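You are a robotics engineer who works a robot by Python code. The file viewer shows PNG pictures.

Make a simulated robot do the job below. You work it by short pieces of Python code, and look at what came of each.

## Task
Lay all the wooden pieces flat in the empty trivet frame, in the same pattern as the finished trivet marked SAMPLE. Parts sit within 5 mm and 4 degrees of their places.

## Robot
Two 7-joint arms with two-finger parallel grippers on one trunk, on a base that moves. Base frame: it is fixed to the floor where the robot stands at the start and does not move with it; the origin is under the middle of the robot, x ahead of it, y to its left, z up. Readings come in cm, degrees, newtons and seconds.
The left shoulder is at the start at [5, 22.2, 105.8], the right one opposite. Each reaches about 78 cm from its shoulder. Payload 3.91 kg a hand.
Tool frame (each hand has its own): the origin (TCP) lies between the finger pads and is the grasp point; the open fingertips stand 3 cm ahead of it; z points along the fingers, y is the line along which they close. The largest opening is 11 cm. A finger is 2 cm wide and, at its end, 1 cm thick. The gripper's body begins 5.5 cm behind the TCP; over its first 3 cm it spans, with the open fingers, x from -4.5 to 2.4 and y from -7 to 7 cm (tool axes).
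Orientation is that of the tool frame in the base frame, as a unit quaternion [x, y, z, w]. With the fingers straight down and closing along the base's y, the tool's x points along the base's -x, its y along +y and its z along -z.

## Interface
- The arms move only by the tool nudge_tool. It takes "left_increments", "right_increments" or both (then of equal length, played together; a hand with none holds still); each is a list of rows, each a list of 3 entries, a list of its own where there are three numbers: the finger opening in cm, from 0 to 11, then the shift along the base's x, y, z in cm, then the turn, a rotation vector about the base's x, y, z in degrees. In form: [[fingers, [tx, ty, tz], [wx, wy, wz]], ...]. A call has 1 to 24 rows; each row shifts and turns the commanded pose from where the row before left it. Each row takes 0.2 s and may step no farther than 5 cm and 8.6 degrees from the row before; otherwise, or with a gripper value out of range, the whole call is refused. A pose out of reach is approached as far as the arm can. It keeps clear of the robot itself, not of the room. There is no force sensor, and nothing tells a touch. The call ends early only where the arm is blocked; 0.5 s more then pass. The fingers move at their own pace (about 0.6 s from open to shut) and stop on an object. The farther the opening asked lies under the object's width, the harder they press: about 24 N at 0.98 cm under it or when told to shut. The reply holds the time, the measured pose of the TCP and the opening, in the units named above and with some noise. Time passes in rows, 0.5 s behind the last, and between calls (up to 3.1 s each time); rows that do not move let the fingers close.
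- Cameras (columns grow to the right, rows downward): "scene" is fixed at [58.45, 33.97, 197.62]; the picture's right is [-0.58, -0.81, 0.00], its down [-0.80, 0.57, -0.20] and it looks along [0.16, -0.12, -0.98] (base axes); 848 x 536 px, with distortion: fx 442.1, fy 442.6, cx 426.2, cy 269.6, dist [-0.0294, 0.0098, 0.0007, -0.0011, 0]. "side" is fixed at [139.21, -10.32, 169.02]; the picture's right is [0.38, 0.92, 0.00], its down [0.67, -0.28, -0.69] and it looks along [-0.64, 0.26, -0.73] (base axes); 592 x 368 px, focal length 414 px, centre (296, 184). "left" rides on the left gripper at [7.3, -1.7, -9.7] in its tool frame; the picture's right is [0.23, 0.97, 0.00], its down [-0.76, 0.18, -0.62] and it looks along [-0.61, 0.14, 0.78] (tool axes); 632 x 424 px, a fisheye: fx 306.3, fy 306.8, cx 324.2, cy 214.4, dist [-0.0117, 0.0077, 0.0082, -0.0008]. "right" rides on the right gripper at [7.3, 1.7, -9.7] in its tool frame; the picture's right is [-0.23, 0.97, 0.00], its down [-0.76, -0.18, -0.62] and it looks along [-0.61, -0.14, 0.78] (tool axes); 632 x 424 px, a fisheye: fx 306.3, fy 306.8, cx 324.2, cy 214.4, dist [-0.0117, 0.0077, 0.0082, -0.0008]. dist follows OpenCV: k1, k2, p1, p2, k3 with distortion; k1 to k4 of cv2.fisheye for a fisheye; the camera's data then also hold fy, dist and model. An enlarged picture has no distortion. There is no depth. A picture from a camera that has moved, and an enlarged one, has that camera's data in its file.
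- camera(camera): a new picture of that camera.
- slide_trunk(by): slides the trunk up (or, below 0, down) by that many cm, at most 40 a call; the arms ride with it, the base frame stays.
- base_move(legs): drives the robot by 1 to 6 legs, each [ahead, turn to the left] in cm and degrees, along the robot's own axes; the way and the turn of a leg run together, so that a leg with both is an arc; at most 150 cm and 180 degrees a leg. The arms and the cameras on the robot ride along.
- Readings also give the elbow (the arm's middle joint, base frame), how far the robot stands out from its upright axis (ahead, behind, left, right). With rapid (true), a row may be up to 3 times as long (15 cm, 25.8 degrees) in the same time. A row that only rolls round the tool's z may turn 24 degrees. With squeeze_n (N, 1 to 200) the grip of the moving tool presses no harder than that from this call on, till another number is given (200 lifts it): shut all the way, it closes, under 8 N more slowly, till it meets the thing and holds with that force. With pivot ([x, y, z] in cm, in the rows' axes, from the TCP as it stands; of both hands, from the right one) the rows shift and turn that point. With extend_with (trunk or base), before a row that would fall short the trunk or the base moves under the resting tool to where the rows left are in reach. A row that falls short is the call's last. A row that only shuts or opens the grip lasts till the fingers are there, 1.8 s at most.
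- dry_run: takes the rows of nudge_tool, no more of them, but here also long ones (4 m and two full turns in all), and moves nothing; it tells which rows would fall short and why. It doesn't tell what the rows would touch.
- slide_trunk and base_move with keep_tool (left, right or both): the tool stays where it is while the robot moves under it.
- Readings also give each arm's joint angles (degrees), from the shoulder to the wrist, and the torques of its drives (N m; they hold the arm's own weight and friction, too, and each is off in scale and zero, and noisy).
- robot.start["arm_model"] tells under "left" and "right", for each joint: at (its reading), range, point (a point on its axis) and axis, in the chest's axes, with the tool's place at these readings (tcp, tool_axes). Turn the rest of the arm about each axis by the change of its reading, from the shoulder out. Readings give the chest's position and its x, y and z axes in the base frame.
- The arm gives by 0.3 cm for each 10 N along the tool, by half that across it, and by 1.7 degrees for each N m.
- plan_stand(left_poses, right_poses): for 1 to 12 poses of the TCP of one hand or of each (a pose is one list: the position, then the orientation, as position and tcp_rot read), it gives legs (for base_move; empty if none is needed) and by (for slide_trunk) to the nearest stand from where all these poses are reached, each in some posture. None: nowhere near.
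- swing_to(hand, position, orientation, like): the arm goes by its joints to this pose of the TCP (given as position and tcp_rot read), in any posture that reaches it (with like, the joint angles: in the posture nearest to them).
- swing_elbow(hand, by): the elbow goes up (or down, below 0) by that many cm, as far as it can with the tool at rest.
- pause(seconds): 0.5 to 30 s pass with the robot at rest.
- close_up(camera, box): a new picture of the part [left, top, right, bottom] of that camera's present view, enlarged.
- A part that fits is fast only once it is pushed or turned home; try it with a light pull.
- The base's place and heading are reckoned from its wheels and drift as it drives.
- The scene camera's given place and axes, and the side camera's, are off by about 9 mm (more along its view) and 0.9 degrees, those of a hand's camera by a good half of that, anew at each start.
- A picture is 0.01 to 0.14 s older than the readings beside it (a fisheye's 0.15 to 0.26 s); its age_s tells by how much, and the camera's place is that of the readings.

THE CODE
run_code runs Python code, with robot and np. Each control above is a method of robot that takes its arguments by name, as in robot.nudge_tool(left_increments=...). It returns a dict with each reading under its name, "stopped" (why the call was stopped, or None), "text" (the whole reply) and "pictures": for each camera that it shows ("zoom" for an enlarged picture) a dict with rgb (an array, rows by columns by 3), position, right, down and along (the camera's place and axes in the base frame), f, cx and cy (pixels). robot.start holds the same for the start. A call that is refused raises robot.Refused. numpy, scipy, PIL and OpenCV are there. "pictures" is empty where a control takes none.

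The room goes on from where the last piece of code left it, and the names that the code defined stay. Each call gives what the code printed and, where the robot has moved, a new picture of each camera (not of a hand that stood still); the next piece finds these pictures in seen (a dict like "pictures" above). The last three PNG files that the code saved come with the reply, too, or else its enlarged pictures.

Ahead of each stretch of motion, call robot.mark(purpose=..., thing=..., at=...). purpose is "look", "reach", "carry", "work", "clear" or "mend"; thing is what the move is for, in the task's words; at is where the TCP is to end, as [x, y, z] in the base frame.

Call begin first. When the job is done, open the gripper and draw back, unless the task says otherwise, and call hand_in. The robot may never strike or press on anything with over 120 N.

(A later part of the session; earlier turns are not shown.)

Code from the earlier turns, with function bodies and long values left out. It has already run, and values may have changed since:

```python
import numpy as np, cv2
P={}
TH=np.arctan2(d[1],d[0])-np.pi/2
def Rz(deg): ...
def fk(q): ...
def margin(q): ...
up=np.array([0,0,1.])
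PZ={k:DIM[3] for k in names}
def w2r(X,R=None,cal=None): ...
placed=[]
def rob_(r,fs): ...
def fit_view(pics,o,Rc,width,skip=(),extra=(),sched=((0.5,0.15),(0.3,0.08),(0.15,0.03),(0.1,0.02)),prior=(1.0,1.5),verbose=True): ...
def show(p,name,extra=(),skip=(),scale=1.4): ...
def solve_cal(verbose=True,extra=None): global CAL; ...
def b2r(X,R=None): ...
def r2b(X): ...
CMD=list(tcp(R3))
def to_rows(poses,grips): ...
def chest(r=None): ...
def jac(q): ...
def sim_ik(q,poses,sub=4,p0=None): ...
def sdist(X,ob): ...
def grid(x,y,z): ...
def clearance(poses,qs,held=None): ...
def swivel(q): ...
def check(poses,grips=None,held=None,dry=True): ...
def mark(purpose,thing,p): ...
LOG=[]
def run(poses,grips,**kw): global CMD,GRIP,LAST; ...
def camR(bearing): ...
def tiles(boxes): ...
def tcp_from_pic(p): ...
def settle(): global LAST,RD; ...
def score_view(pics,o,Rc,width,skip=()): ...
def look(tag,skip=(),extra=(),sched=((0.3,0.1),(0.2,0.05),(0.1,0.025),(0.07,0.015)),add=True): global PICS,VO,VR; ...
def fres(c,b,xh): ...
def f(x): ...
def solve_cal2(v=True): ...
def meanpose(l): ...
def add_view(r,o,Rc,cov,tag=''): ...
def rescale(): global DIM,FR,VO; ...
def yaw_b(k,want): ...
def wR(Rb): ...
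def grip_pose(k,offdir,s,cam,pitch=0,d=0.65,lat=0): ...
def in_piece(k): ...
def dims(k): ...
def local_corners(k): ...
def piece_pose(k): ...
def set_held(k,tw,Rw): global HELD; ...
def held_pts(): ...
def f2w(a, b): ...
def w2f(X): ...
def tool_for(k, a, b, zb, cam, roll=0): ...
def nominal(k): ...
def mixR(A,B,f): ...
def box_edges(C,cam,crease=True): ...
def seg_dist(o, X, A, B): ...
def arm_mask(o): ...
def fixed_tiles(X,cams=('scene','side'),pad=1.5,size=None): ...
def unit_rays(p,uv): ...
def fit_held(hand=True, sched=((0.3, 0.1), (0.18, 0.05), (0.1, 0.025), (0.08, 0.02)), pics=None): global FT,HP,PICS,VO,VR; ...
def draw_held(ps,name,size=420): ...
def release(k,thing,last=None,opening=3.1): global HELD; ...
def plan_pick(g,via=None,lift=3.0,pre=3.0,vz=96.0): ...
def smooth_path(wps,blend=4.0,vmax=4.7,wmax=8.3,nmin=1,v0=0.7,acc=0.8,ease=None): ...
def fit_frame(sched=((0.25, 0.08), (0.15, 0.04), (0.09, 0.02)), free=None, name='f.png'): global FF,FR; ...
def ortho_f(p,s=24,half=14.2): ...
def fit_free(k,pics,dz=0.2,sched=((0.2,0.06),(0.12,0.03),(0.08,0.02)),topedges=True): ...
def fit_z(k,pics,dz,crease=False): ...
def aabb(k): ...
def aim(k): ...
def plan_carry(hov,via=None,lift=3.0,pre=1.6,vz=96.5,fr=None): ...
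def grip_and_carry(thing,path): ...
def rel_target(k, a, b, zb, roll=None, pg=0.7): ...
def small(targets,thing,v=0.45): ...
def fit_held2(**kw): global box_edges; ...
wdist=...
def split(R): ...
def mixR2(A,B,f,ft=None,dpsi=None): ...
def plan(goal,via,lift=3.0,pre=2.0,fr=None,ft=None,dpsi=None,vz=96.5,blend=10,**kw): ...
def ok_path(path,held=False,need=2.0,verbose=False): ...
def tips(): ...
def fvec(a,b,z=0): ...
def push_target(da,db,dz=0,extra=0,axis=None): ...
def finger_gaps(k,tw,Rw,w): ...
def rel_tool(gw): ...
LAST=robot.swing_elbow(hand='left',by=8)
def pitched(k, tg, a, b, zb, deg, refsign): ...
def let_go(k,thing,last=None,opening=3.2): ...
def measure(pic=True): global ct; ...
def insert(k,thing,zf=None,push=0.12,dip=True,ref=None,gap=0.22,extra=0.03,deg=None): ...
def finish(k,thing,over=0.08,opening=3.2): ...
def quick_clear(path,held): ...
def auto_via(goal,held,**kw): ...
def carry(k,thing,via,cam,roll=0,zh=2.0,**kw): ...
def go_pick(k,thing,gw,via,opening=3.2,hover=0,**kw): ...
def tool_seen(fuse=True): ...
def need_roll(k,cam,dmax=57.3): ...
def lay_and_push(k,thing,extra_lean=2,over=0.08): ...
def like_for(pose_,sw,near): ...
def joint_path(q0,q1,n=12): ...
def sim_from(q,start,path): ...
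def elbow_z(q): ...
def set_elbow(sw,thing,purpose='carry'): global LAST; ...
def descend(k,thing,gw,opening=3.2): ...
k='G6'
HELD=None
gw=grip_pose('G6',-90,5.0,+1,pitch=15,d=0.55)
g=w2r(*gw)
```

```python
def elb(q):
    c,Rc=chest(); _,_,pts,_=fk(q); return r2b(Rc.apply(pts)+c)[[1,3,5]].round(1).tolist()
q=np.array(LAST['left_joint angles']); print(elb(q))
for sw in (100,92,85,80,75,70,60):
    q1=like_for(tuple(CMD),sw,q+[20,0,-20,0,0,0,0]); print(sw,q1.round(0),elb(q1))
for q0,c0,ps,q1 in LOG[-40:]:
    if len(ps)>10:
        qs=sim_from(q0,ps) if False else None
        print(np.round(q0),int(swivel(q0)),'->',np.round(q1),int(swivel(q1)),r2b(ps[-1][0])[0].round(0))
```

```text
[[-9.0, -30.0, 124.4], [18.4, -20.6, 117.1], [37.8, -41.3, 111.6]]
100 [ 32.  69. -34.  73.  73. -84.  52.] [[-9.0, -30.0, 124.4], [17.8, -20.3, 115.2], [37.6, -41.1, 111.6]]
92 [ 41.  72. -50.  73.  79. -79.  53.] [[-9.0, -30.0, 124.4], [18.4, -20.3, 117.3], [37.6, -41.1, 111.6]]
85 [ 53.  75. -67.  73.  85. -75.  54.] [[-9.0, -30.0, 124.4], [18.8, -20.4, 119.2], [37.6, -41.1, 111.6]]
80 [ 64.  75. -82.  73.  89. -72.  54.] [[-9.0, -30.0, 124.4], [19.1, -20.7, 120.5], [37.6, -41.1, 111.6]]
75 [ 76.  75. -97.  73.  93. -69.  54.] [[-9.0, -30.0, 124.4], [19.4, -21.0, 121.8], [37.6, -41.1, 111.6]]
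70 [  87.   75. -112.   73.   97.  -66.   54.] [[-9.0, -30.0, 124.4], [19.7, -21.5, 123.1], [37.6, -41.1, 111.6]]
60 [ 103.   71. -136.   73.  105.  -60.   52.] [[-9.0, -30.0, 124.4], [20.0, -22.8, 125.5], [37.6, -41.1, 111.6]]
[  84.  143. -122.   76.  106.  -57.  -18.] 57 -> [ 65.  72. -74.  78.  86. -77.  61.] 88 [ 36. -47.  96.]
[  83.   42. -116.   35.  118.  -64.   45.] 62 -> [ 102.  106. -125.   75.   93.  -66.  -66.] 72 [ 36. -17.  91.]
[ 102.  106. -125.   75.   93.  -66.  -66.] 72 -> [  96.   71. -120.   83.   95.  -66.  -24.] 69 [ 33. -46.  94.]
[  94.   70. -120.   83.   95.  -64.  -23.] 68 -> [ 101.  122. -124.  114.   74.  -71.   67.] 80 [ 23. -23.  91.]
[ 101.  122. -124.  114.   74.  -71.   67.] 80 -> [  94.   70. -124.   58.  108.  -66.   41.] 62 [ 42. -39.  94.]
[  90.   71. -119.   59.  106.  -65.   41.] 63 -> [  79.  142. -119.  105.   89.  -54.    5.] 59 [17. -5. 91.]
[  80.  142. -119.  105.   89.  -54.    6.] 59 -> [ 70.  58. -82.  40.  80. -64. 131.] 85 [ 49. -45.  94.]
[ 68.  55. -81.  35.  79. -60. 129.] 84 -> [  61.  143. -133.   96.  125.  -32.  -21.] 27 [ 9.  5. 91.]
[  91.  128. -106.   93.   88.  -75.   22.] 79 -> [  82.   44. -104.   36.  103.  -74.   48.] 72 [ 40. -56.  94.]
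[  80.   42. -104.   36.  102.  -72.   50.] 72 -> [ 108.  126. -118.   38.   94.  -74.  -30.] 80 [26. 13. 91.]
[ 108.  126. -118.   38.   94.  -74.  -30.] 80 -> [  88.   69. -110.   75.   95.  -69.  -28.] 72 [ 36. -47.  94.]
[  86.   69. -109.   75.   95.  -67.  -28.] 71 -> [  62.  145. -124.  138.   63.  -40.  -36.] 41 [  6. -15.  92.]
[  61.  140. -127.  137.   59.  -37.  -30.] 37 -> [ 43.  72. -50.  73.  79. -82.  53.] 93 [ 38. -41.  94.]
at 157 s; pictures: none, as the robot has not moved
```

```python
def sim_cycle(q,k,gw,via1,kw1,via2,kw2,cam,roll,t,verbose=False):
    global CMD,HELD
    C0=list(CMD); g=w2r(*gw); path=plan(g,via1,**kw1); qs=sim_ik(q,path)
    print(' pick',qs[-1].round(0),[int(swivel(x)) for x in qs[::3]],'margin',round(min(margin(x) for x in qs),1),clearance(path,qs)[:3])
    try:
        CMD=list(g); set_held(k,*gw); tt_,out,lo,hi=aim(k); hov=w2r(*tool_for(k,*(tt_-0.3*out),2.0,cam,roll)); fin=w2r(*tool_for(k,*tt_,0.2,cam,roll))
        p2=plan(hov,via2,**{'pre':1.6,**kw2})+[fin]; q2=sim_ik(qs[-1],p2)
        print(' carry',len(p2),q2[-1].round(0),[int(swivel(x)) for x in q2[::3]],int(swivel(q2[-1])),'margin',round(min(margin(x) for x in q2),1),'wd',max(wdist(p) for p in p2).round(1),clearance(p2,q2,held_pts()))
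        if verbose: print(np.round(q2))
    finally:
        CMD=C0; HELD=None
q=np.array(LAST['left_joint angles'])
for q_ in (q,like_for(tuple(CMD),80,q),like_for(tuple(CMD),72,q+[30,0,-40,0,0,0,0])):
    print(q_.round(0))
    sim_cycle(q_,'G6',gw,[(33,-22,96.5)],dict(pre=[0,-0.7,2.8]),[(31,-12,97),(33,-36,97)],dict(lift=[-0.3,-0.7,2.8],dpsi=-180,pre=[-0.5,0,1.6]),90,7,None)
```

```text
[ 42.  72. -50.  72.  79. -80.  53.]
 pick [  34.   91. -117.   33.  156.  -52.   68.] [92, 73, 49, 36, 25, 6] margin 8.2 [((2.7, 15), ('hand', 'tray')), ((5.4, 8), ('hand', 'orange')), ((6.3, 0), ('upper', 'sample'))]
G6 nominal [ 6.611 -1.102] room a -4.522 6.759 b -1.146 -0.949 aim [ 6.759 -1.048]
 carry 27 [ 51.  58. -41.  36.  78. -70. -66.] [13, 27, 30, 35, 43, 54, 70, 92, 107] 109 margin 16.8 wd 56.9 [((1.7, 26), ('upper', 'sample')), ((2.1, 4), ('piece', 'tray')), ((2.5, 13), ('piece', 'block')), ((3.0, 0), ('hand', 'tray'))]
[ 64.  75. -82.  73.  89. -72.  54.]
 pick [  72.   93. -147.   33.  148.  -53.   70.] [81, 75, 64, 54, 43, 15] margin 0.0 [((2.7, 15), ('hand', 'tray')), ((5.4, 8), ('hand', 'orange')), ((7.4, 0), ('upper', 'sample'))]
G6 nominal [ 6.611 -1.102] room a -4.522 6.759 b -1.146 -0.949 aim [ 6.759 -1.048]
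 carry 27 [ 61.  62. -70.  36.  98. -63. -66.] [28, 46, 50, 55, 60, 67, 74, 81, 88] 88 margin 14.1 wd 56.9 [((2.1, 4), ('piece', 'tray')), ((2.5, 13), ('piece', 'block')), ((3.0, 0), ('hand', 'tray')), ((3.2, 26), ('upper', 'sample'))]
[  83.   75. -106.   73.   95.  -67.   54.]
 pick [ 112.  103. -147.   33.  105.  -62.   78.] [73, 76, 75, 70, 63, 57] margin 0.0 [((2.7, 15), ('hand', 'tray')), ((5.4, 8), ('hand', 'orange')), ((8.1, 0), ('upper', 'sample'))]
G6 nominal [ 6.611 -1.102] room a -4.522 6.759 b -1.146 -0.949 aim [ 6.759 -1.048]
 carry 27 [ 71.  62. -94.  36. 113. -58. -67.] [56, 66, 69, 71, 73, 75, 76, 75, 75] 72 margin 8.6 wd 56.9 [((2.1, 4), ('piece', 'tray')), ((2.5, 13), ('piece', 'block')), ((3.0, 0), ('hand', 'tray')), ((3.8, 11), ('piece', 'orange'))]
at 157 s; pictures: none, as the robot has not moved
```

```python
gw2=grip_pose('G6',-90,5.0,-1,pitch=15,d=0.55)
for q_ in (q,like_for(tuple(CMD),80,q),like_for(tuple(CMD),72,q+[30,0,-40,0,0,0,0])):
    print(q_.round(0))
    for via2 in ([(33,-12,97),(38,-32,97)],[(35,-14,97),(39,-33,97)]):
        sim_cycle(q_,'G6',gw2,[(33,-22,96.5)],dict(pre=[0,-0.7,2.8]),via2,dict(lift=[-0.3,-0.7,2.8],dpsi=180,pre=[-0.5,0,1.6]),270,7,None)
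```

```text
[ 42.  72. -50.  72.  79. -80.  53.]
 pick [  39.   91. -122.   33.  155.  -52. -112.] [92, 76, 53, 40, 27, 7] margin 8.6 [((2.7, 15), ('hand', 'tray')), ((3.9, 9), ('hand', 'orange')), ((6.3, 0), ('upper', 'sample'))]
G6 nominal [ 6.611 -1.102] room a -4.522 6.759 b -1.146 -0.949 aim [ 6.759 -1.048]
 carry 28 [ 55.  60. -55.  36.  87. -66. 115.] [15, 31, 40, 48, 56, 66, 76, 88, 96, 99] 99 margin 18.4 wd 56.9 [((2.4, 27), ('upper', 'sample')), ((3.0, 0), ('hand', 'tray')), ((3.7, 0), ('piece', 'tray')), ((3.8, 13), ('wrist', 'orange'))]
 pick [  39.   91. -122.   33.  155.  -52. -112.] [92, 76, 53, 40, 27, 7] margin 8.6 [((2.7, 15), ('hand', 'tray')), ((3.9, 9), ('hand', 'orange')), ((6.3, 0), ('upper', 'sample'))]
G6 nominal [ 6.611 -1.102] room a -4.522 6.759 b -1.146 -0.949 aim [ 6.759 -1.048]
 carry 28 [ 57.  61. -59.  36.  90. -65. 115.] [15, 32, 43, 52, 60, 68, 77, 87, 94, 96] 96 margin 18.4 wd 56.9 [((2.6, 12), ('wrist', 'orange')), ((2.6, 27), ('upper', 'sample')), ((3.0, 0), ('hand', 'tray')), ((3.4, 10), ('hand', 'orange'))]
[ 64.  75. -82.  73.  89. -72.  54.]
 pick [  73.   93. -147.   33.  147.  -53. -109.] [81, 76, 65, 55, 43, 16] margin 0.0 [((2.7, 15), ('hand', 'tray')), ((3.9, 9), ('hand', 'orange')), ((6.4, 9), ('wrist', 'orange'))]
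G6 nominal [ 6.611 -1.102] room a -4.522 6.759 b -1.146 -0.949 aim [ 6.759 -1.048]
 carry 28 [ 66.  62. -82.  36. 105. -61. 114.] [27, 45, 53, 60, 65, 70, 74, 79, 82, 80] 80 margin 13.2 wd 56.9 [((3.0, 0), ('hand', 'tray')), ((3.6, 27), ('upper', 'sample')), ((3.7, 0), ('piece', 'tray')), ((3.8, 13), ('wrist', 'orange'))]
 pick [  73.   93. -147.   33.  147.  -53. -109.] [81, 76, 65, 55, 43, 16] margin 0.0 [((2.7, 15), ('hand', 'tray')), ((3.9, 9), ('hand', 'orange')), ((6.4, 9), ('wrist', 'orange'))]
G6 nominal [ 6.611 -1.102] room a -4.522 6.759 b -1.146 -0.949 aim [ 6.759 -1.048]
 carry 28 [ 67.  62. -85.  36. 107. -60. 114.] [27, 45, 54, 61, 67, 71, 75, 78, 80, 78] 78 margin 13.2 wd 56.9 [((2.6, 12), ('wrist', 'orange')), ((3.0, 0), ('hand', 'tray')), ((3.4, 10), ('hand', 'orange')), ((3.7, 0), ('piece', 'tray'))]
[  83.   75. -106.   73.   95.  -67.   54.]
 pick [ 110.  102. -147.   33.  109.  -61. -102.] [73, 76, 74, 68, 60, 54] margin 0.0 [((2.7, 15), ('hand', 'tray')), ((3.9, 9), ('hand', 'orange')), ((6.4, 9), ('wrist', 'orange'))]
G6 nominal [ 6.611 -1.102] room a -4.522 6.759 b -1.146 -0.949 aim [ 6.759 -1.048]
 carry 28 [  78.   62. -109.   36.  124.  -55.  111.] [54, 62, 68, 72, 73, 74, 73, 70, 67, 62] 62 margin 7.7 wd 56.9 [((3.0, 0), ('hand', 'tray')), ((3.7, 0), ('piece', 'tray')), ((3.8, 13), ('wrist', 'orange')), ((4.1, 15), ('piece', 'sample'))]
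 pick [ 110.  102. -147.   33.  109.  -61. -102.] [73, 76, 74, 68, 60, 54] margin 0.0 [((2.7, 15), ('hand', 'tray')), ((3.9, 9), ('hand', 'orange')), ((6.4, 9), ('wrist', 'orange'))]
G6 nominal [ 6.611 -1.102] room a -4.522 6.759 b -1.146 -0.949 aim [ 6.759 -1.048]
 carry 28 [  78.   62. -111.   36.  125.  -55.  111.] [54, 62, 67, 71, 73, 73, 72, 70, 66, 61] 61 margin 7.7 wd 56.9 [((2.6, 12), ('wrist', 'orange')), ((3.0, 0), ('hand', 'tray')), ((3.4, 10), ('hand', 'orange')), ((3.7, 0), ('piece', 'tray'))]
at 157 s; pictures: none, as the robot has not moved
```

```python
gw=gw2; g=w2r(*gw)
p0,R0=CMD; p1=p0+Rz(np.degrees(TH)).apply([-0.6,2.0,3.6])
path=smooth_path([tuple(CMD),(p0+2.4*up,R0),(p1,R0)],blend=[1.2]); mark('clear','third orange strip',p1); run(path,[3.2]*len(path))
set_elbow(72,'third green strip','reach')
for via in ([(32,-22,96.5)],):
    path=plan(g,via,lift=[-0.5,2,0.3],pre=[0,-0.7,2.8]); ok_path(path,verbose=True)
```

```text
at [ 36.88 -39.09  96.11] err [-0.06  0.02 -0.05] [ 0.18  0.31 -0.26] w 3.17 q [40.8, 78.6, -48.1, 78.9, 82.8, -82.3, 53.8] sw 90 chest z 123.82 t 158.0
elbow by 5.2 [ 104.   80. -124.   79.   97.  -70.   54.]
None [97.8, 80.3, -116.9, 79.0, 95.2, -71.8, 54.0] 73 [-0.07  0.04 -0.06]
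rows 16 q end [ 119.  105. -147.   33.   96.  -65. -101.] J2max 112.0 J4 33.0 89.0 J7 -101.0 54.0 sw [75, 81, 78, 70] 63
 clear [((2.7, 15), ('hand', 'tray')), ((4.6, 8), ('hand', 'orange')), ((6.9, 9), ('wrist', 'orange')), ((8.0, 9), ('fore', 'orange'))] low z [93.3, 93.4, 93.4, 93.4, 93.3, 93.2, 93.0, 92.6, 92.3, 91.9, 91.6, 91.3, 91.0, 90.6, 89.1, 88.0]
[[  98.   83. -117.   81.   94.  -72.   54.]
 [  99.   87. -116.   84.   93.  -74.   49.]
 [ 100.   92. -116.   86.   92.  -75.   41.]
 [ 100.   98. -115.   88.   90.  -78.   30.]
 [ 100.  103. -114.   89.   89.  -80.   18.]
 [  99.  107. -113.   88.   88.  -82.    6.]
 [  99.  110. -112.   86.   86.  -82.   -7.]
 [  98.  111. -112.   82.   85.  -82.  -20.]
 [  97.  112. -113.   77.   85.  -81.  -34.]
 [  97.  112. -114.   71.   84.  -79.  -48.]
 [  97.  112. -116.   64.   85.  -76.  -62.]
 [  98.  111. -118.   56.   86.  -73.  -75.]
 [ 100.  109. -122.   49.   88.  -71.  -86.]
 [ 104.  107. -128.   42.   91.  -68.  -95.]
 [ 112.  106. -139.   36.   95.  -66.  -99.]
 [ 119.  105. -147.   33.   96.  -65. -101.]]
  every row is in reach
at 160 s; pictures: scene, left, side
```

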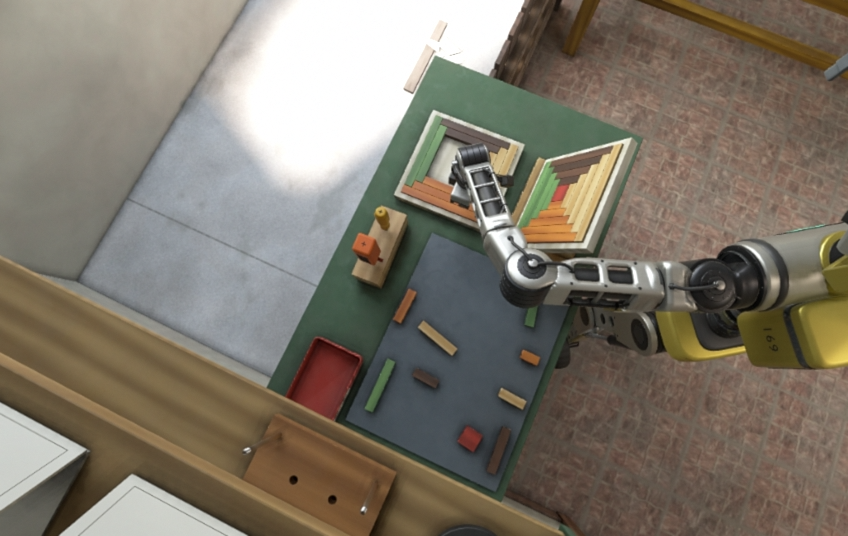

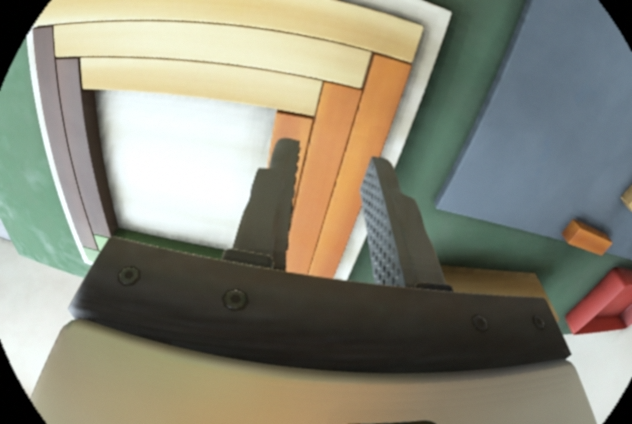

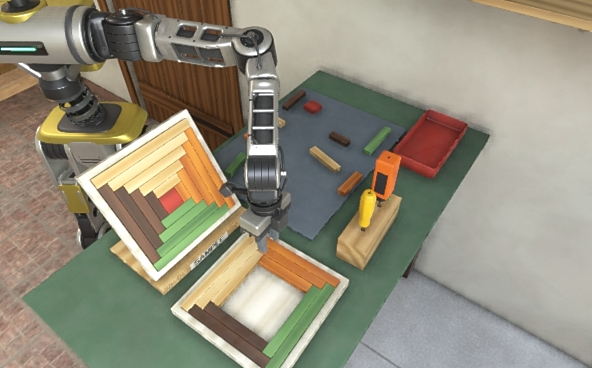

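```python
go_pick('G6','third green strip',gw,[(32,-22,96.5)],hover=1.3,lift=[-0.5,2,0.3],pre=[0,-0.6,1.6])
```

```text
finger gaps [((7.72, 'B3'), 0.5), ((3.52, 'B3'), 0.5)] wrist 57.0
rows 16 q end [ 111.  106. -139.   35.   94.  -66. -100.] J2max 112.0 J4 35.0 89.0 J7 -100.0 54.0 sw [75, 81, 79, 71] 64
 clear [((2.7, 15), ('hand', 'tray')), ((4.7, 9), ('hand', 'orange')), ((6.9, 9), ('wrist', 'orange')), ((8.1, 9), ('fore', 'orange'))] low z [93.3, 93.4, 93.4, 93.4, 93.4, 93.2, 93.0, 92.7, 92.4, 92.0, 91.7, 91.4, 91.2, 91.0, 90.3, 89.3]
  every row is in reach
at [36.86  6.3  92.34] err [-0.1   0.16 -0.15] [ 0.55  0.16 -0.02] w 3.17 q [110.5, 105.8, -137.7, 36.0, 93.9, -65.7, -99.8] sw 64 chest z 123.54 t 163.6
view n 105 med 0.008 inl 0.86 d [-0.077  0.16  -0.084] [ 0.07  -0.07  -0.055] sd [0.043 0.148 0.063 0.549 0.134 0.13 ]
cal t [ 0.643 -0.384 -0.463] psi -0.145 s -0.0022 he [-0.429 -0.378  0.374] [-0.377 -0.472 -0.02 ]
   G6 at [-0.007  0.104  0.015 -0.474 -0.232 -0.028]
G6 tip along/lat/z [-4.803 -0.036  0.644] yaw -0.01 tilt [15.163 -0.13 ]
[((7.74, 'B3'), 0.52), ((3.57, 'B3'), 0.45)]
frame moved [ 0. -0.] 0.0
   C11 off [-0.01  -0.053] yaw 0.01
   O10 off [ 0.041 -0.01 ] yaw 0.15
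   G10 off [ 0.054 -0.03 ] yaw 0.07
   B9 off [ 0.023 -0.066] yaw 0.02
   C9 off [-0.063 -0.042] yaw 0.19
   O8 off [-0.036  0.078] yaw 0.03
   G8 off [0.116 0.007] yaw -0.08
   B7 off [-0.016 -0.03 ] yaw 0.23
   C7 off [-0.074  0.032] yaw 0.05
   O6 off [0.04  0.062] yaw -0.03
at 164 s; pictures: scene, left, side, f.png
```

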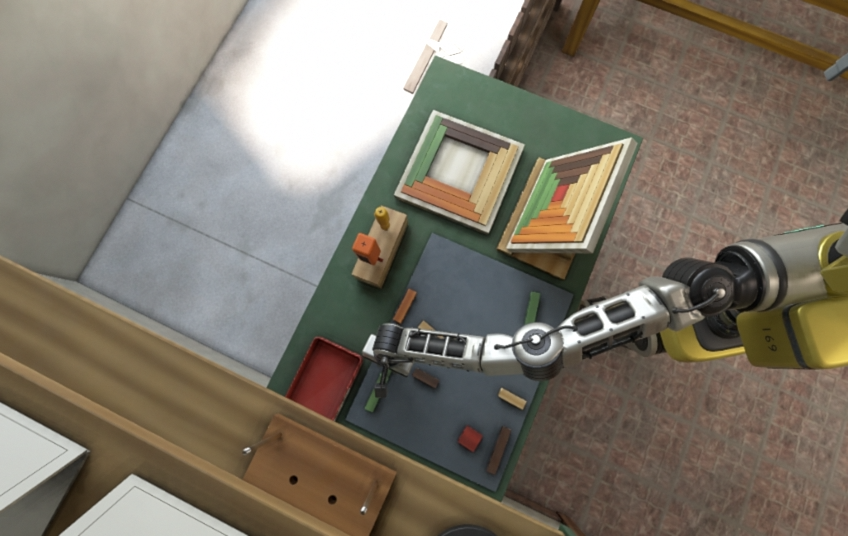

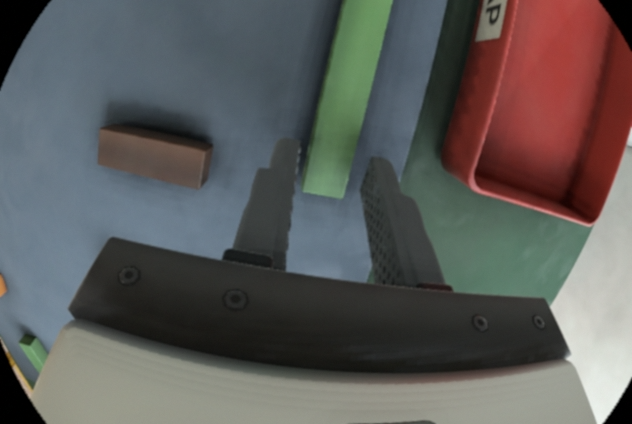

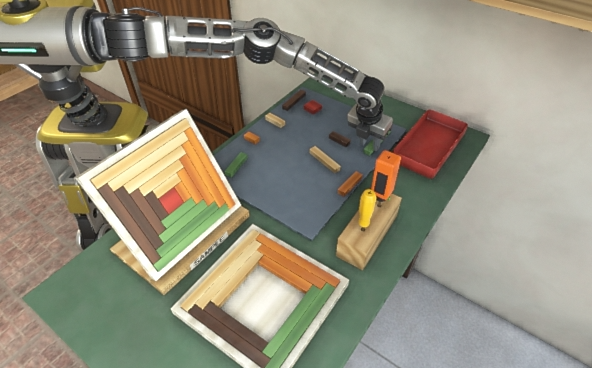

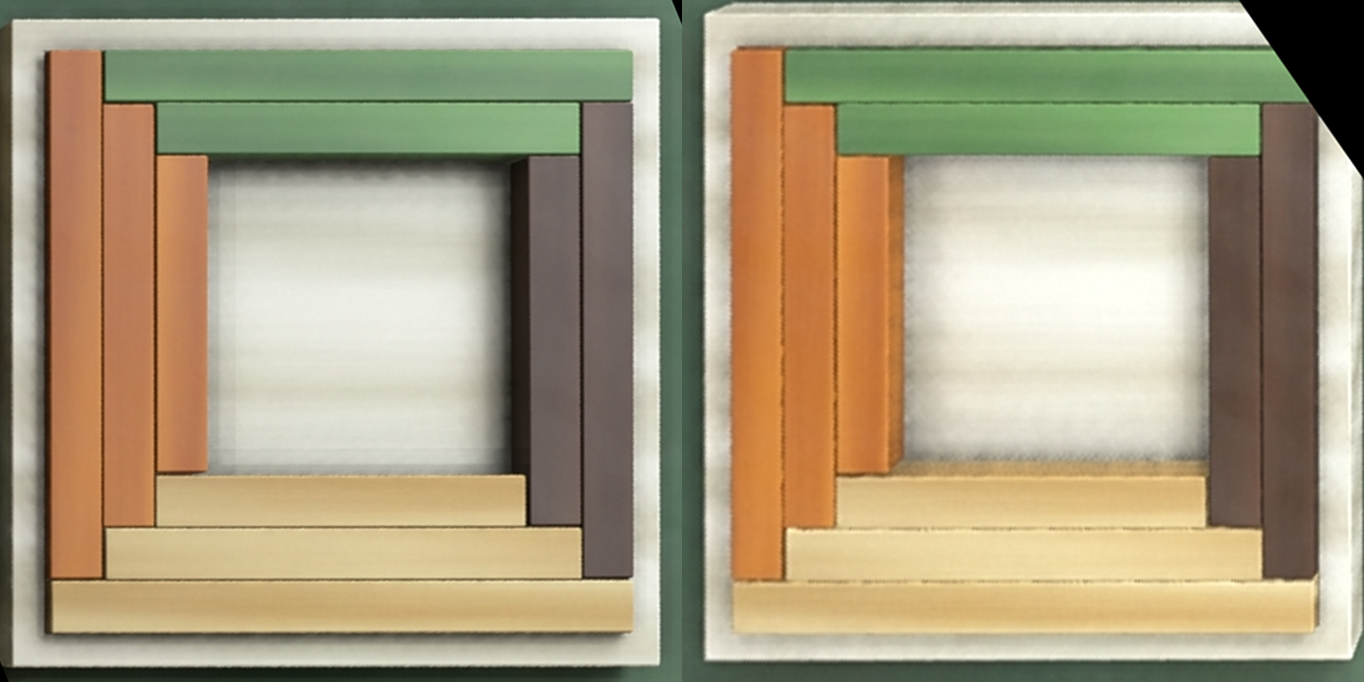

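```python
descend('G6','third green strip',gw)
k='G6'; r_=need_roll(k,270); print('roll',r_)
t,out,lo,hi=aim(k); hov=w2r(*tool_for(k,*(t-0.3*out),2.0,270,r_)); fin=w2r(*tool_for(k,*t,0.2,270,r_)); print(HELD['c'],r2b(hov[0]),wdist(hov),wdist(fin))
for via,fr in (([(32,-12,97),(38,-32,97)],None),([(31,-10,97),(37,-32,97)],[0.0,0.45,0.8,1]),([(31,-12,97),(36,-33,97)],[0.0,0.5,0.85,1])):
    path=plan(hov,via,lift=[-0.3,-0.7,2.8],dpsi=180,pre=[-0.5,0,1.6],fr=None if fr is None else fr[:4]); print(via); ok_path(path+[fin],True)
```

```text
at [36.73  6.   91.4 ] err [-0.14  0.01  0.1 ] [ 0.45 -0.31  0.07] w 3.17 q [120.7, 106.7, -144.0, 33.7, 90.3, -65.7, -100.5] sw 68 chest z 123.91 t 165.0
view n 95 med 0.0062 inl 0.88 d [-0.389  0.451 -0.076] [-1.166 -1.419 -0.287] sd [0.083 0.107 0.057 0.446 0.299 0.126]
cal t [ 0.63  -0.385 -0.455] psi -0.142 s -0.0025 he [-0.426 -0.379  0.374] [-0.382 -0.479 -0.016]
   G6 at [-0.173  0.51  -0.166 -1.615 -1.099 -0.359]
G6 tip along/lat/z [-4.975  0.007 -0.361] yaw 0.07 tilt [14.129 -0.486]
[((7.7, 'B3'), 0.48), ((3.53, 'B3'), 0.49)]
G6 nominal [ 6.611 -1.102] room a -4.521 6.76 b -1.147 -0.997 aim [ 6.76  -1.072]
roll 7
G6 nominal [ 6.611 -1.102] room a -4.521 6.76 b -1.147 -0.997 aim [ 6.76  -1.072]
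[4.732 0.    4.58 ] [[ 47.76  -42.946  93.95 ]] 56.364173686316676 57.06263981113925
[(32, -12, 97), (38, -32, 97)]
rows 28 q end [  84.   59. -125.   35.  135.  -54.  109.] J2max 111.0 J4 35.0 71.0 J7 -99.0 114.0 sw [69, 76, 81, 81, 76, 67, 57] 51
 clear [((3.1, 0), ('hand', 'tray')), ((3.7, 0), ('piece', 'tray')), ((3.9, 15), ('piece', 'sample')), ((4.4, 13), ('wrist', 'orange'))] low z [88.5, 90.1, 90.5, 90.9, 91.2, 91.6, 91.9, 92.2, 92.5, 92.7, 92.8, 92.9, 92.9, 92.9, 92.9, 92.9, 92.8, 92.8, 92.6, 92.5, 92.3, 92.0, 91.8, 91.7, 91.5, 90.8, 89.8, 88.0]
  every row is in reach
[(31, -10, 97), (37, -32, 97)]
rows 30 q end [  82.   60. -121.   35.  132.  -54.  109.] J2max 118.0 J4 15.0 86.0 J7 -99.0 113.0 sw [69, 79, 79, 73, 66, 59, 58, 57] 54
 clear [((3.2, 0), ('hand', 'tray')), ((3.7, 0), ('piece', 'tray')), ((3.9, 21), ('upper', 'sample')), ((4.3, 14), ('piece', 'sample'))] low z [88.5, 90.3, 90.9, 91.7, 92.4, 92.8, 92.9, 93.0, 92.9, 92.9, 92.9, 92.9, 92.9, 92.8, 92.7, 92.6, 92.4, 92.3, 92.1, 91.9, 91.7, 91.5, 91.2, 90.9, 90.5, 90.3, 90.1, 89.9, 89.8, 88.0]
  every row is in reach
[(31, -12, 97), (36, -33, 97)]
rows 30 q end [  82.   60. -121.   35.  132.  -54.  109.] J2max 117.0 J4 30.0 87.0 J7 -99.0 113.0 sw [69, 79, 80, 75, 69, 62, 58, 56] 54
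 clear [((2.9, 14), ('piece', 'sample')), ((3.2, 0), ('hand', 'tray')), ((3.7, 0), ('piece', 'tray')), ((4.1, 15), ('piece', 'stand'))] low z [88.5, 90.2, 90.8, 91.6, 92.2, 92.6, 92.8, 92.9, 92.9, 92.9, 92.9, 92.9, 92.9, 92.8, 92.8, 92.7, 92.6, 92.4, 92.3, 92.1, 91.9, 91.7, 91.5, 91.2, 90.8, 90.4, 90.1, 90.0, 89.8, 88.0]
  every row is in reach
at 165 s; pictures: scene, left, side, 850_zoom.png, 851_zoom.png, 852_zoom.png
```

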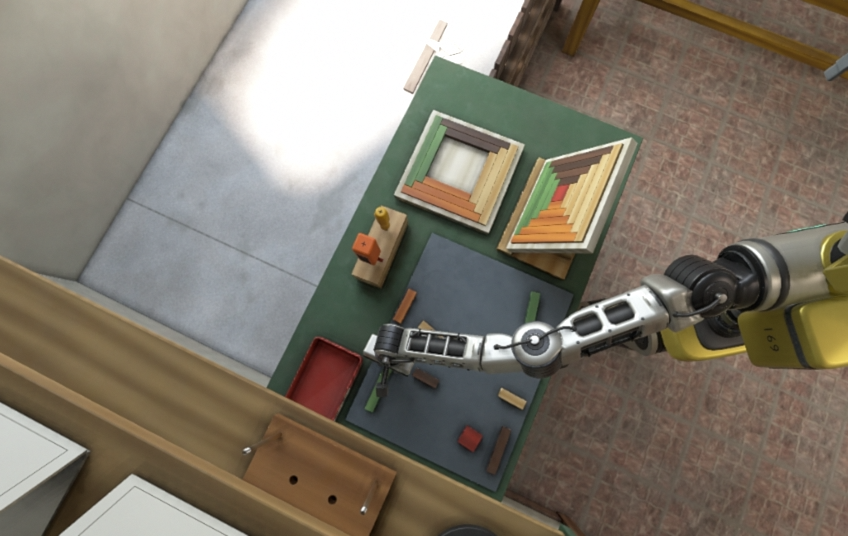

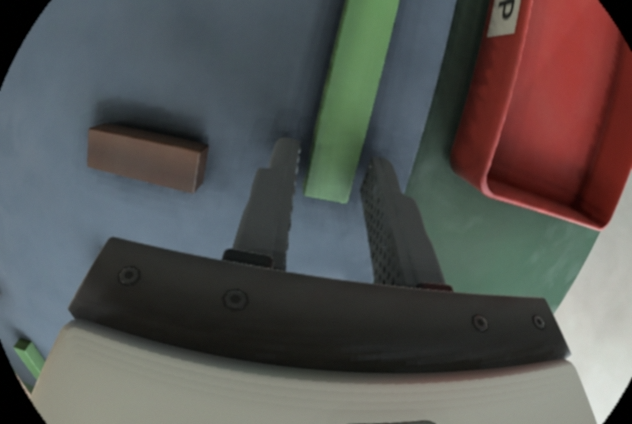

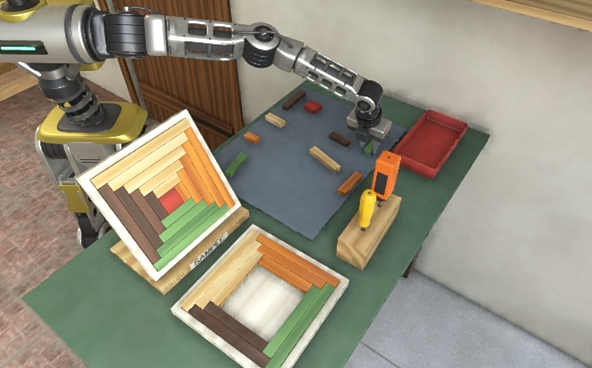

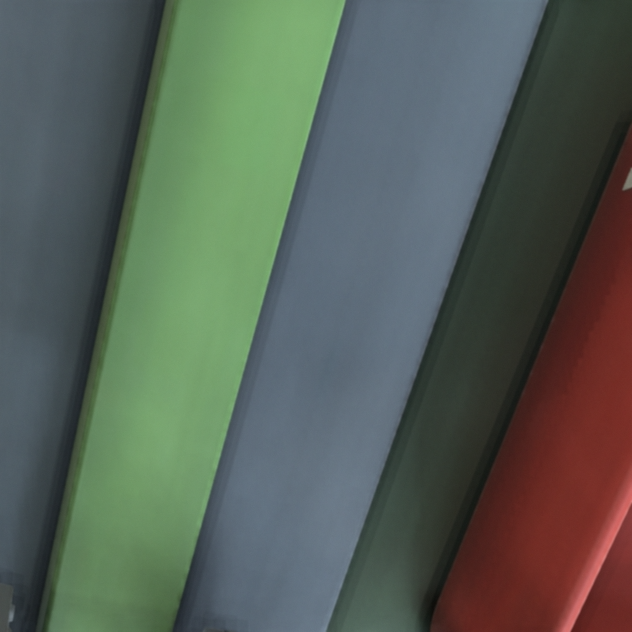

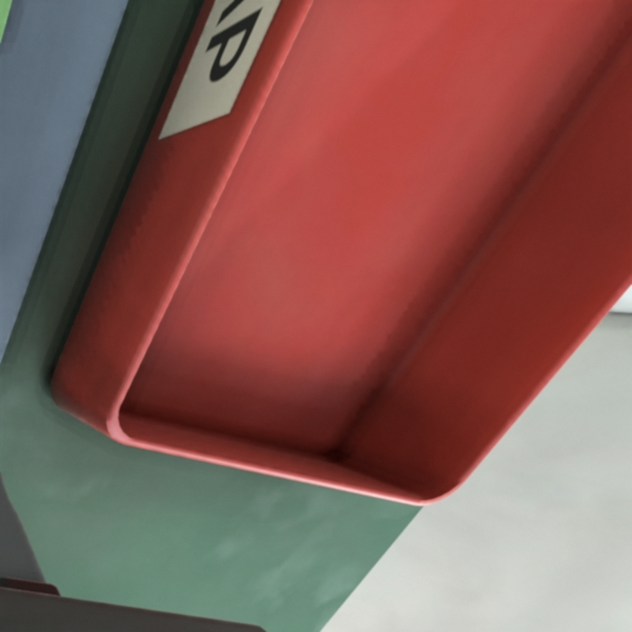

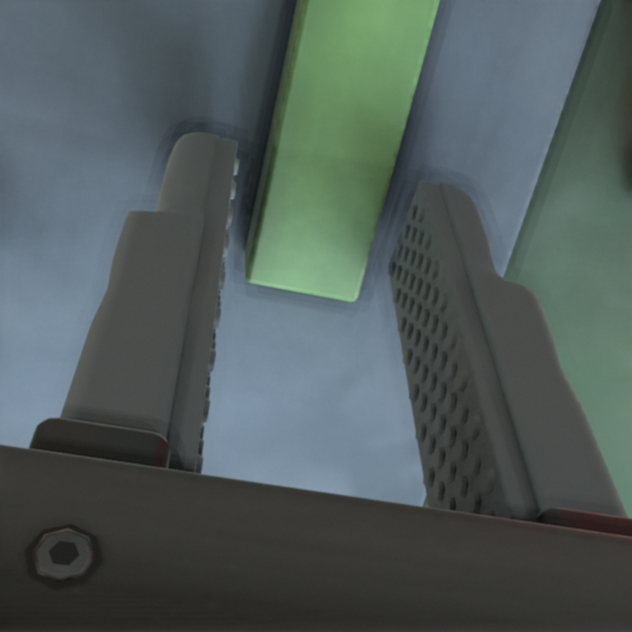

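```python
tg=(CMD[0]-0.25*up,CMD[1]); mark('reach','third green strip',tg[0]); run([tg],[3.2]); settle(); look('G6 at2',skip=tuple(placed)); in_piece('G6')
carry('G6','third green strip',[(32,-12,97),(38,-32,97)],270,roll=7,zh=2.1,lift=[-0.3,-0.7,2.8],dpsi=180,pre=[-0.5,0,1.6])
```

```text
at [36.91  6.01 91.09] err [-0.    0.09  0.05] [ 0.51 -0.22  0.08] w 3.17 q [121.7, 106.6, -145.2, 33.5, 90.4, -65.4, -100.4] sw 68 chest z 123.88 t 166.0
view n 91 med 0.0067 inl 0.91 d [-0.354  0.396 -0.092] [-1.258 -1.467 -0.319] sd [0.083 0.107 0.056 0.451 0.304 0.13 ]
G6 tip along/lat/z [-5.051 -0.006 -0.645] yaw 0.05 tilt [14.115 -0.472]
G6 nominal [ 6.611 -1.102] room a -4.521 6.76 b -1.147 -0.997 aim [ 6.76  -1.072]
held [4.876 0.    4.321] wrist 56.4 57.1
rows 28 q end [  83.   59. -125.   34.  136.  -54.  108.] J2max 110.0 J4 34.0 71.0 J7 -99.0 113.0 sw [69, 76, 81, 81, 76, 66, 57] 51
 clear [((3.1, 0), ('hand', 'tray')), ((3.7, 0), ('piece', 'tray')), ((3.9, 15), ('piece', 'sample')), ((4.4, 13), ('wrist', 'orange'))] low z [88.5, 90.2, 90.6, 91.0, 91.4, 91.8, 92.1, 92.5, 92.7, 92.9, 93.1, 93.1, 93.2, 93.2, 93.2, 93.2, 93.1, 93.0, 92.9, 92.7, 92.5, 92.2, 92.0, 91.8, 91.6, 90.9, 89.9, 88.1]
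  every row is in reach
at [36.9   6.03 91.07] err [-0.02  0.11  0.03] [-0.05 -0.03  0.04] w 2.08 q [123.8, 106.2, -147.2, 31.9, 90.8, -66.0, -101.5] sw 68 chest z 123.88 t 167.1
at [ 45.89 -41.08  95.52] err [ 0.06  0.08 -0.11] [-0.23 -0.01 -0.03] w 2.08 q [91.6, 70.4, -119.7, 51.2, 121.0, -57.2, 109.2] sw 63 chest z 123.83 t 172.5
at [ 47.75 -42.81  93.69] err [-0.07  0.03 -0.08] [-0.02  0.1  -0.29] w 2.08 q [85.3, 63.4, -118.1, 40.9, 125.1, -55.3, 113.4] sw 59 chest z 123.83 t 173.4
fixed (74, 0.006) hand (43, 0.006) static (159, 0.01) {'sce': 3, 'sis': 61, 'sie': 10, 'hae': 6, 'has': 37}
 cam d [-0.086  0.011  0.139] [ 0.021 -0.207  0.049]  in hand [ 4.841 -0.04   4.408] d [-0.035 -0.04   0.087] rot [ 0.003 -0.625  0.07 ]  sd [0.016 0.013 0.041]
 centre [ 6.306 -0.972  2.953] nominal [ 6.611 -1.102] yaw -0.27 bottom z [2.292 2.444 2.175 2.024] a range 5.11 7.5 b range -7.57 5.63
at 174 s; pictures: scene, left, side, a.png, b.png
```

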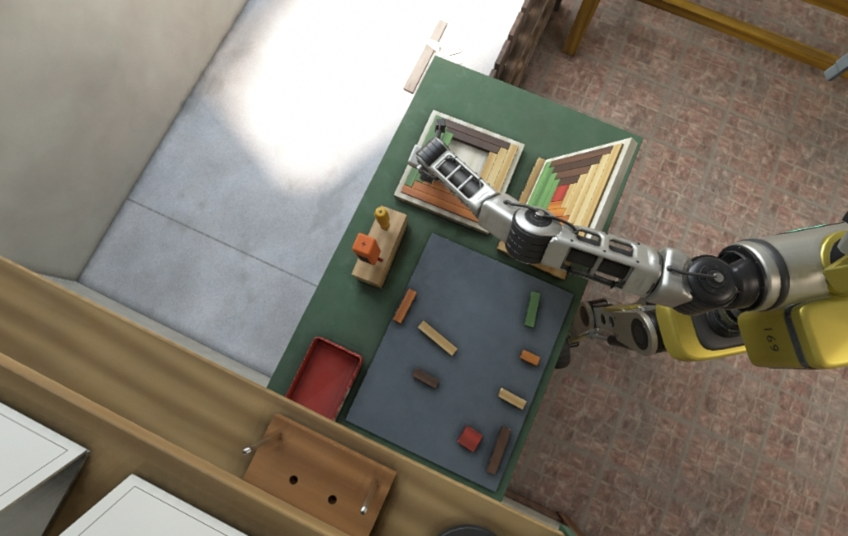

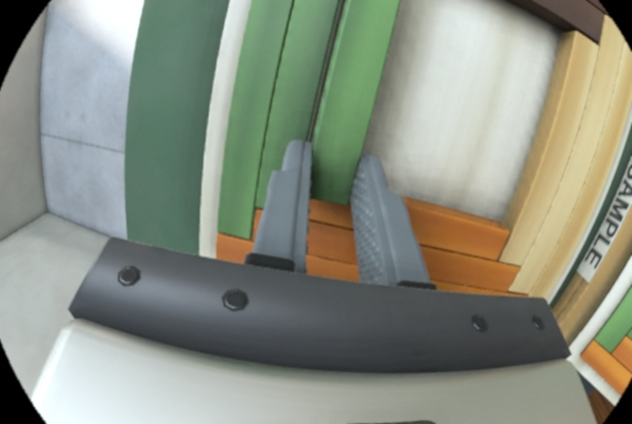

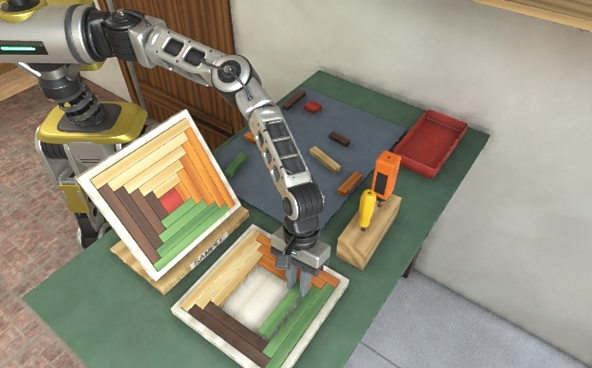

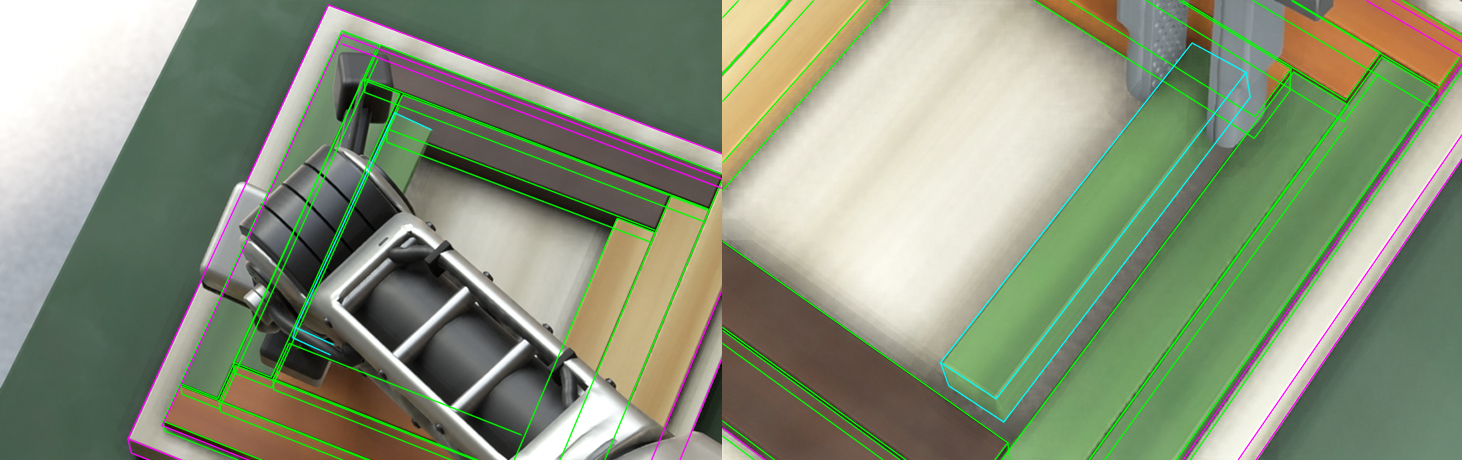

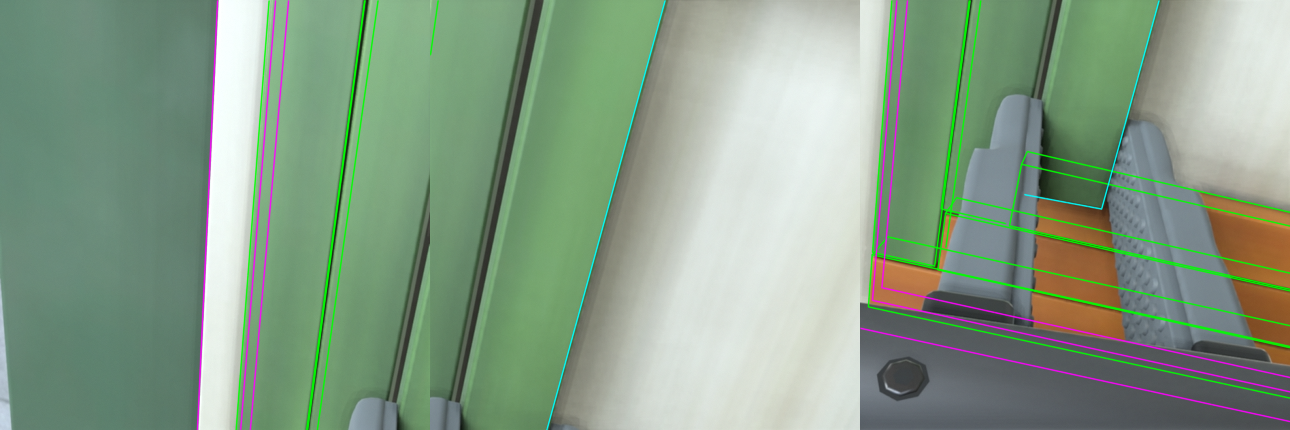

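```python
tp=tips(); print(tp)
zb_now=2.1
low=min(tp[tp[:,0]>w2f(HP[0])[0,0],2])-0.26; zf=1.62-(low-zb_now); print(low,zf)
insert('G6','third green strip',zf=float(np.clip(zf,0.6,0.85)),ref=+1,extra=0.06,push=0.0,gap=0.25)
```

```text
[[5.261 4.052 2.837]
 [4.368 4.058 2.728]
 [7.326 4.04  3.088]
 [8.219 4.034 3.197]]
2.8279811036378293 0.8920188963621709
G6 nominal [ 6.611 -1.102] room a -4.521 6.76 b -1.147 -0.997 aim [ 6.76  -1.072]
zf 0.85 ref 1
at [ 48.15 -42.8   92.5 ] err [-0.02  0.08  0.04] [-0.48 -0.04 -0.44] w 2.08 q [81.0, 61.4, -115.6, 36.2, 128.5, -55.0, 109.9] sw 58 chest z 123.83 t 175.2
fixed (37, 0.003) hand (42, 0.002) static (151, 0.013) {'sce': 3, 'sie': 4, 'sis': 30, 'hae': 6, 'has': 36}
 cam d [-0.046 -0.087 -0.032] [-0.113 -0.03   0.028]  in hand [ 4.842 -0.045  4.403] d [ 0.001 -0.006 -0.005] rot [ 0.036 -0.309 -0.054]  sd [0.017 0.017 0.041]
 centre [ 6.664 -1.137  1.71 ] nominal [ 6.611 -1.102] yaw -0.01 bottom z [1.199 1.035 0.782 0.946] a range 5.51 7.82 b range -7.73 5.46
at 176 s; pictures: scene, left, side, a.png, b.png
```

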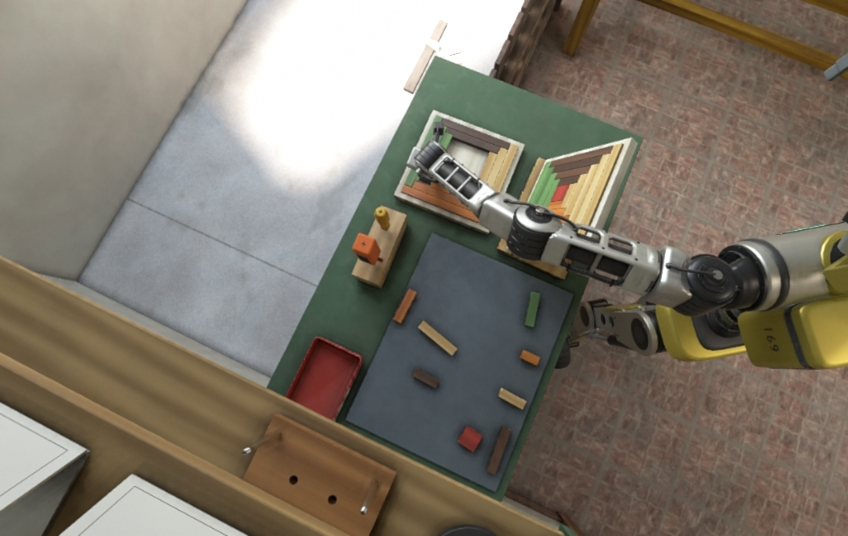

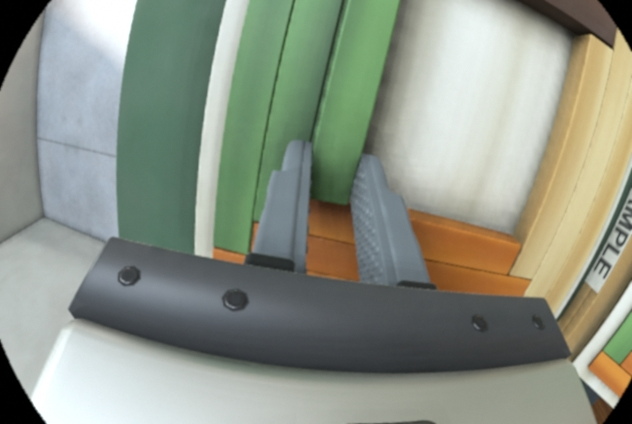

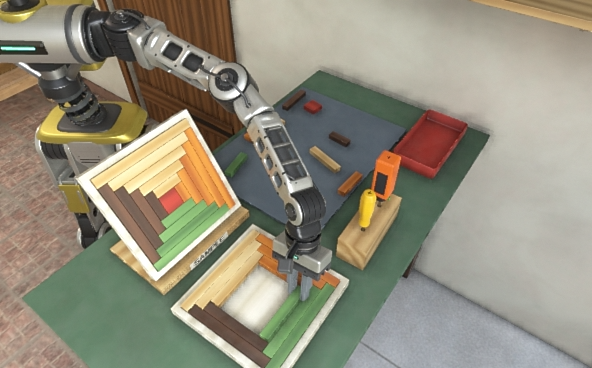

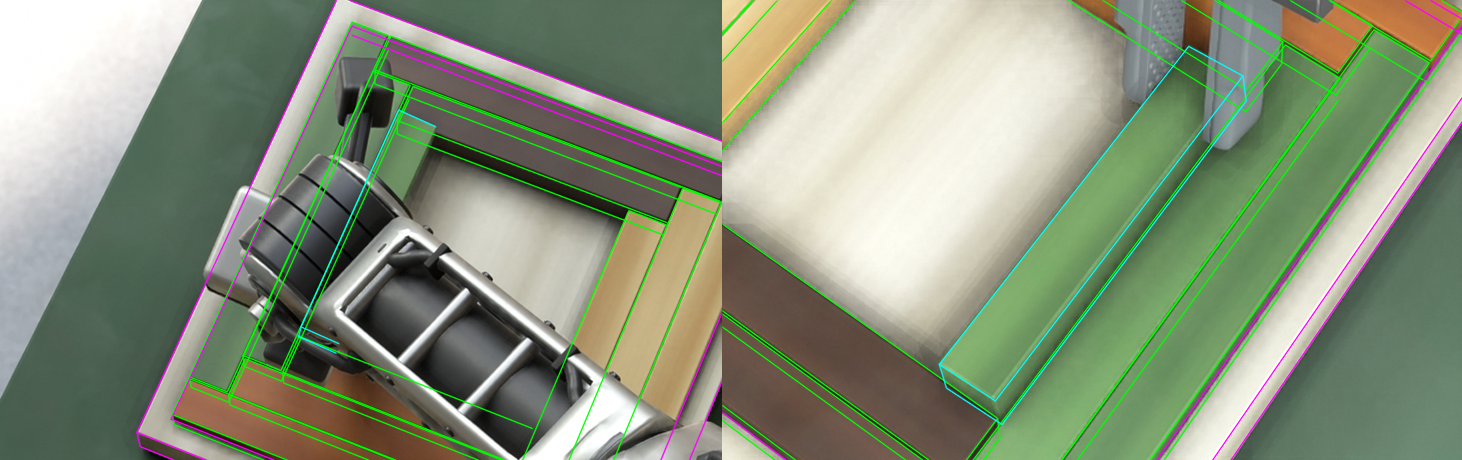

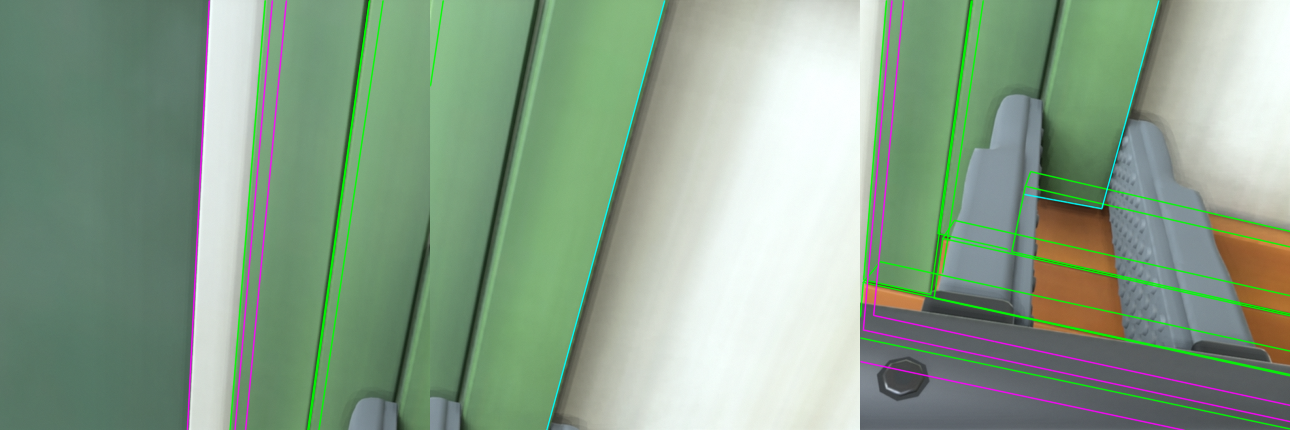

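```python
let_go('G6','third green strip',opening=3.2); P['G6'][:2]=f2w(6.74,-1.12); settle(); fit_frame(free=['G6','G8','O6','B7']); print(tips())
```

```text
G6 nominal [ 6.611 -1.102] room a -4.521 6.76 b -1.147 -0.997 aim [ 6.76  -1.072]
at [ 48.24 -42.92  92.49] err [0.12 0.02 0.03] [-0.48 -0.04 -0.44] w 3.18 q [80.8, 61.1, -115.4, 35.5, 128.7, -55.4, 109.5] sw 58 chest z 123.84 t 176.3
frame moved [0.012 0.003] 0.01
   G6 off [ 0.06  -0.028] yaw -0.29
   G8 off [0.058 0.013] yaw -0.06
   O6 off [0.048 0.13 ] yaw 0.22
   B7 off [-0.03  -0.045] yaw 0.01
[[5.191 3.878 1.575]
 [4.298 3.878 1.469]
 [8.349 3.875 1.948]
 [9.243 3.875 2.054]]
at 177 s; pictures: scene, left, side, f.png
```

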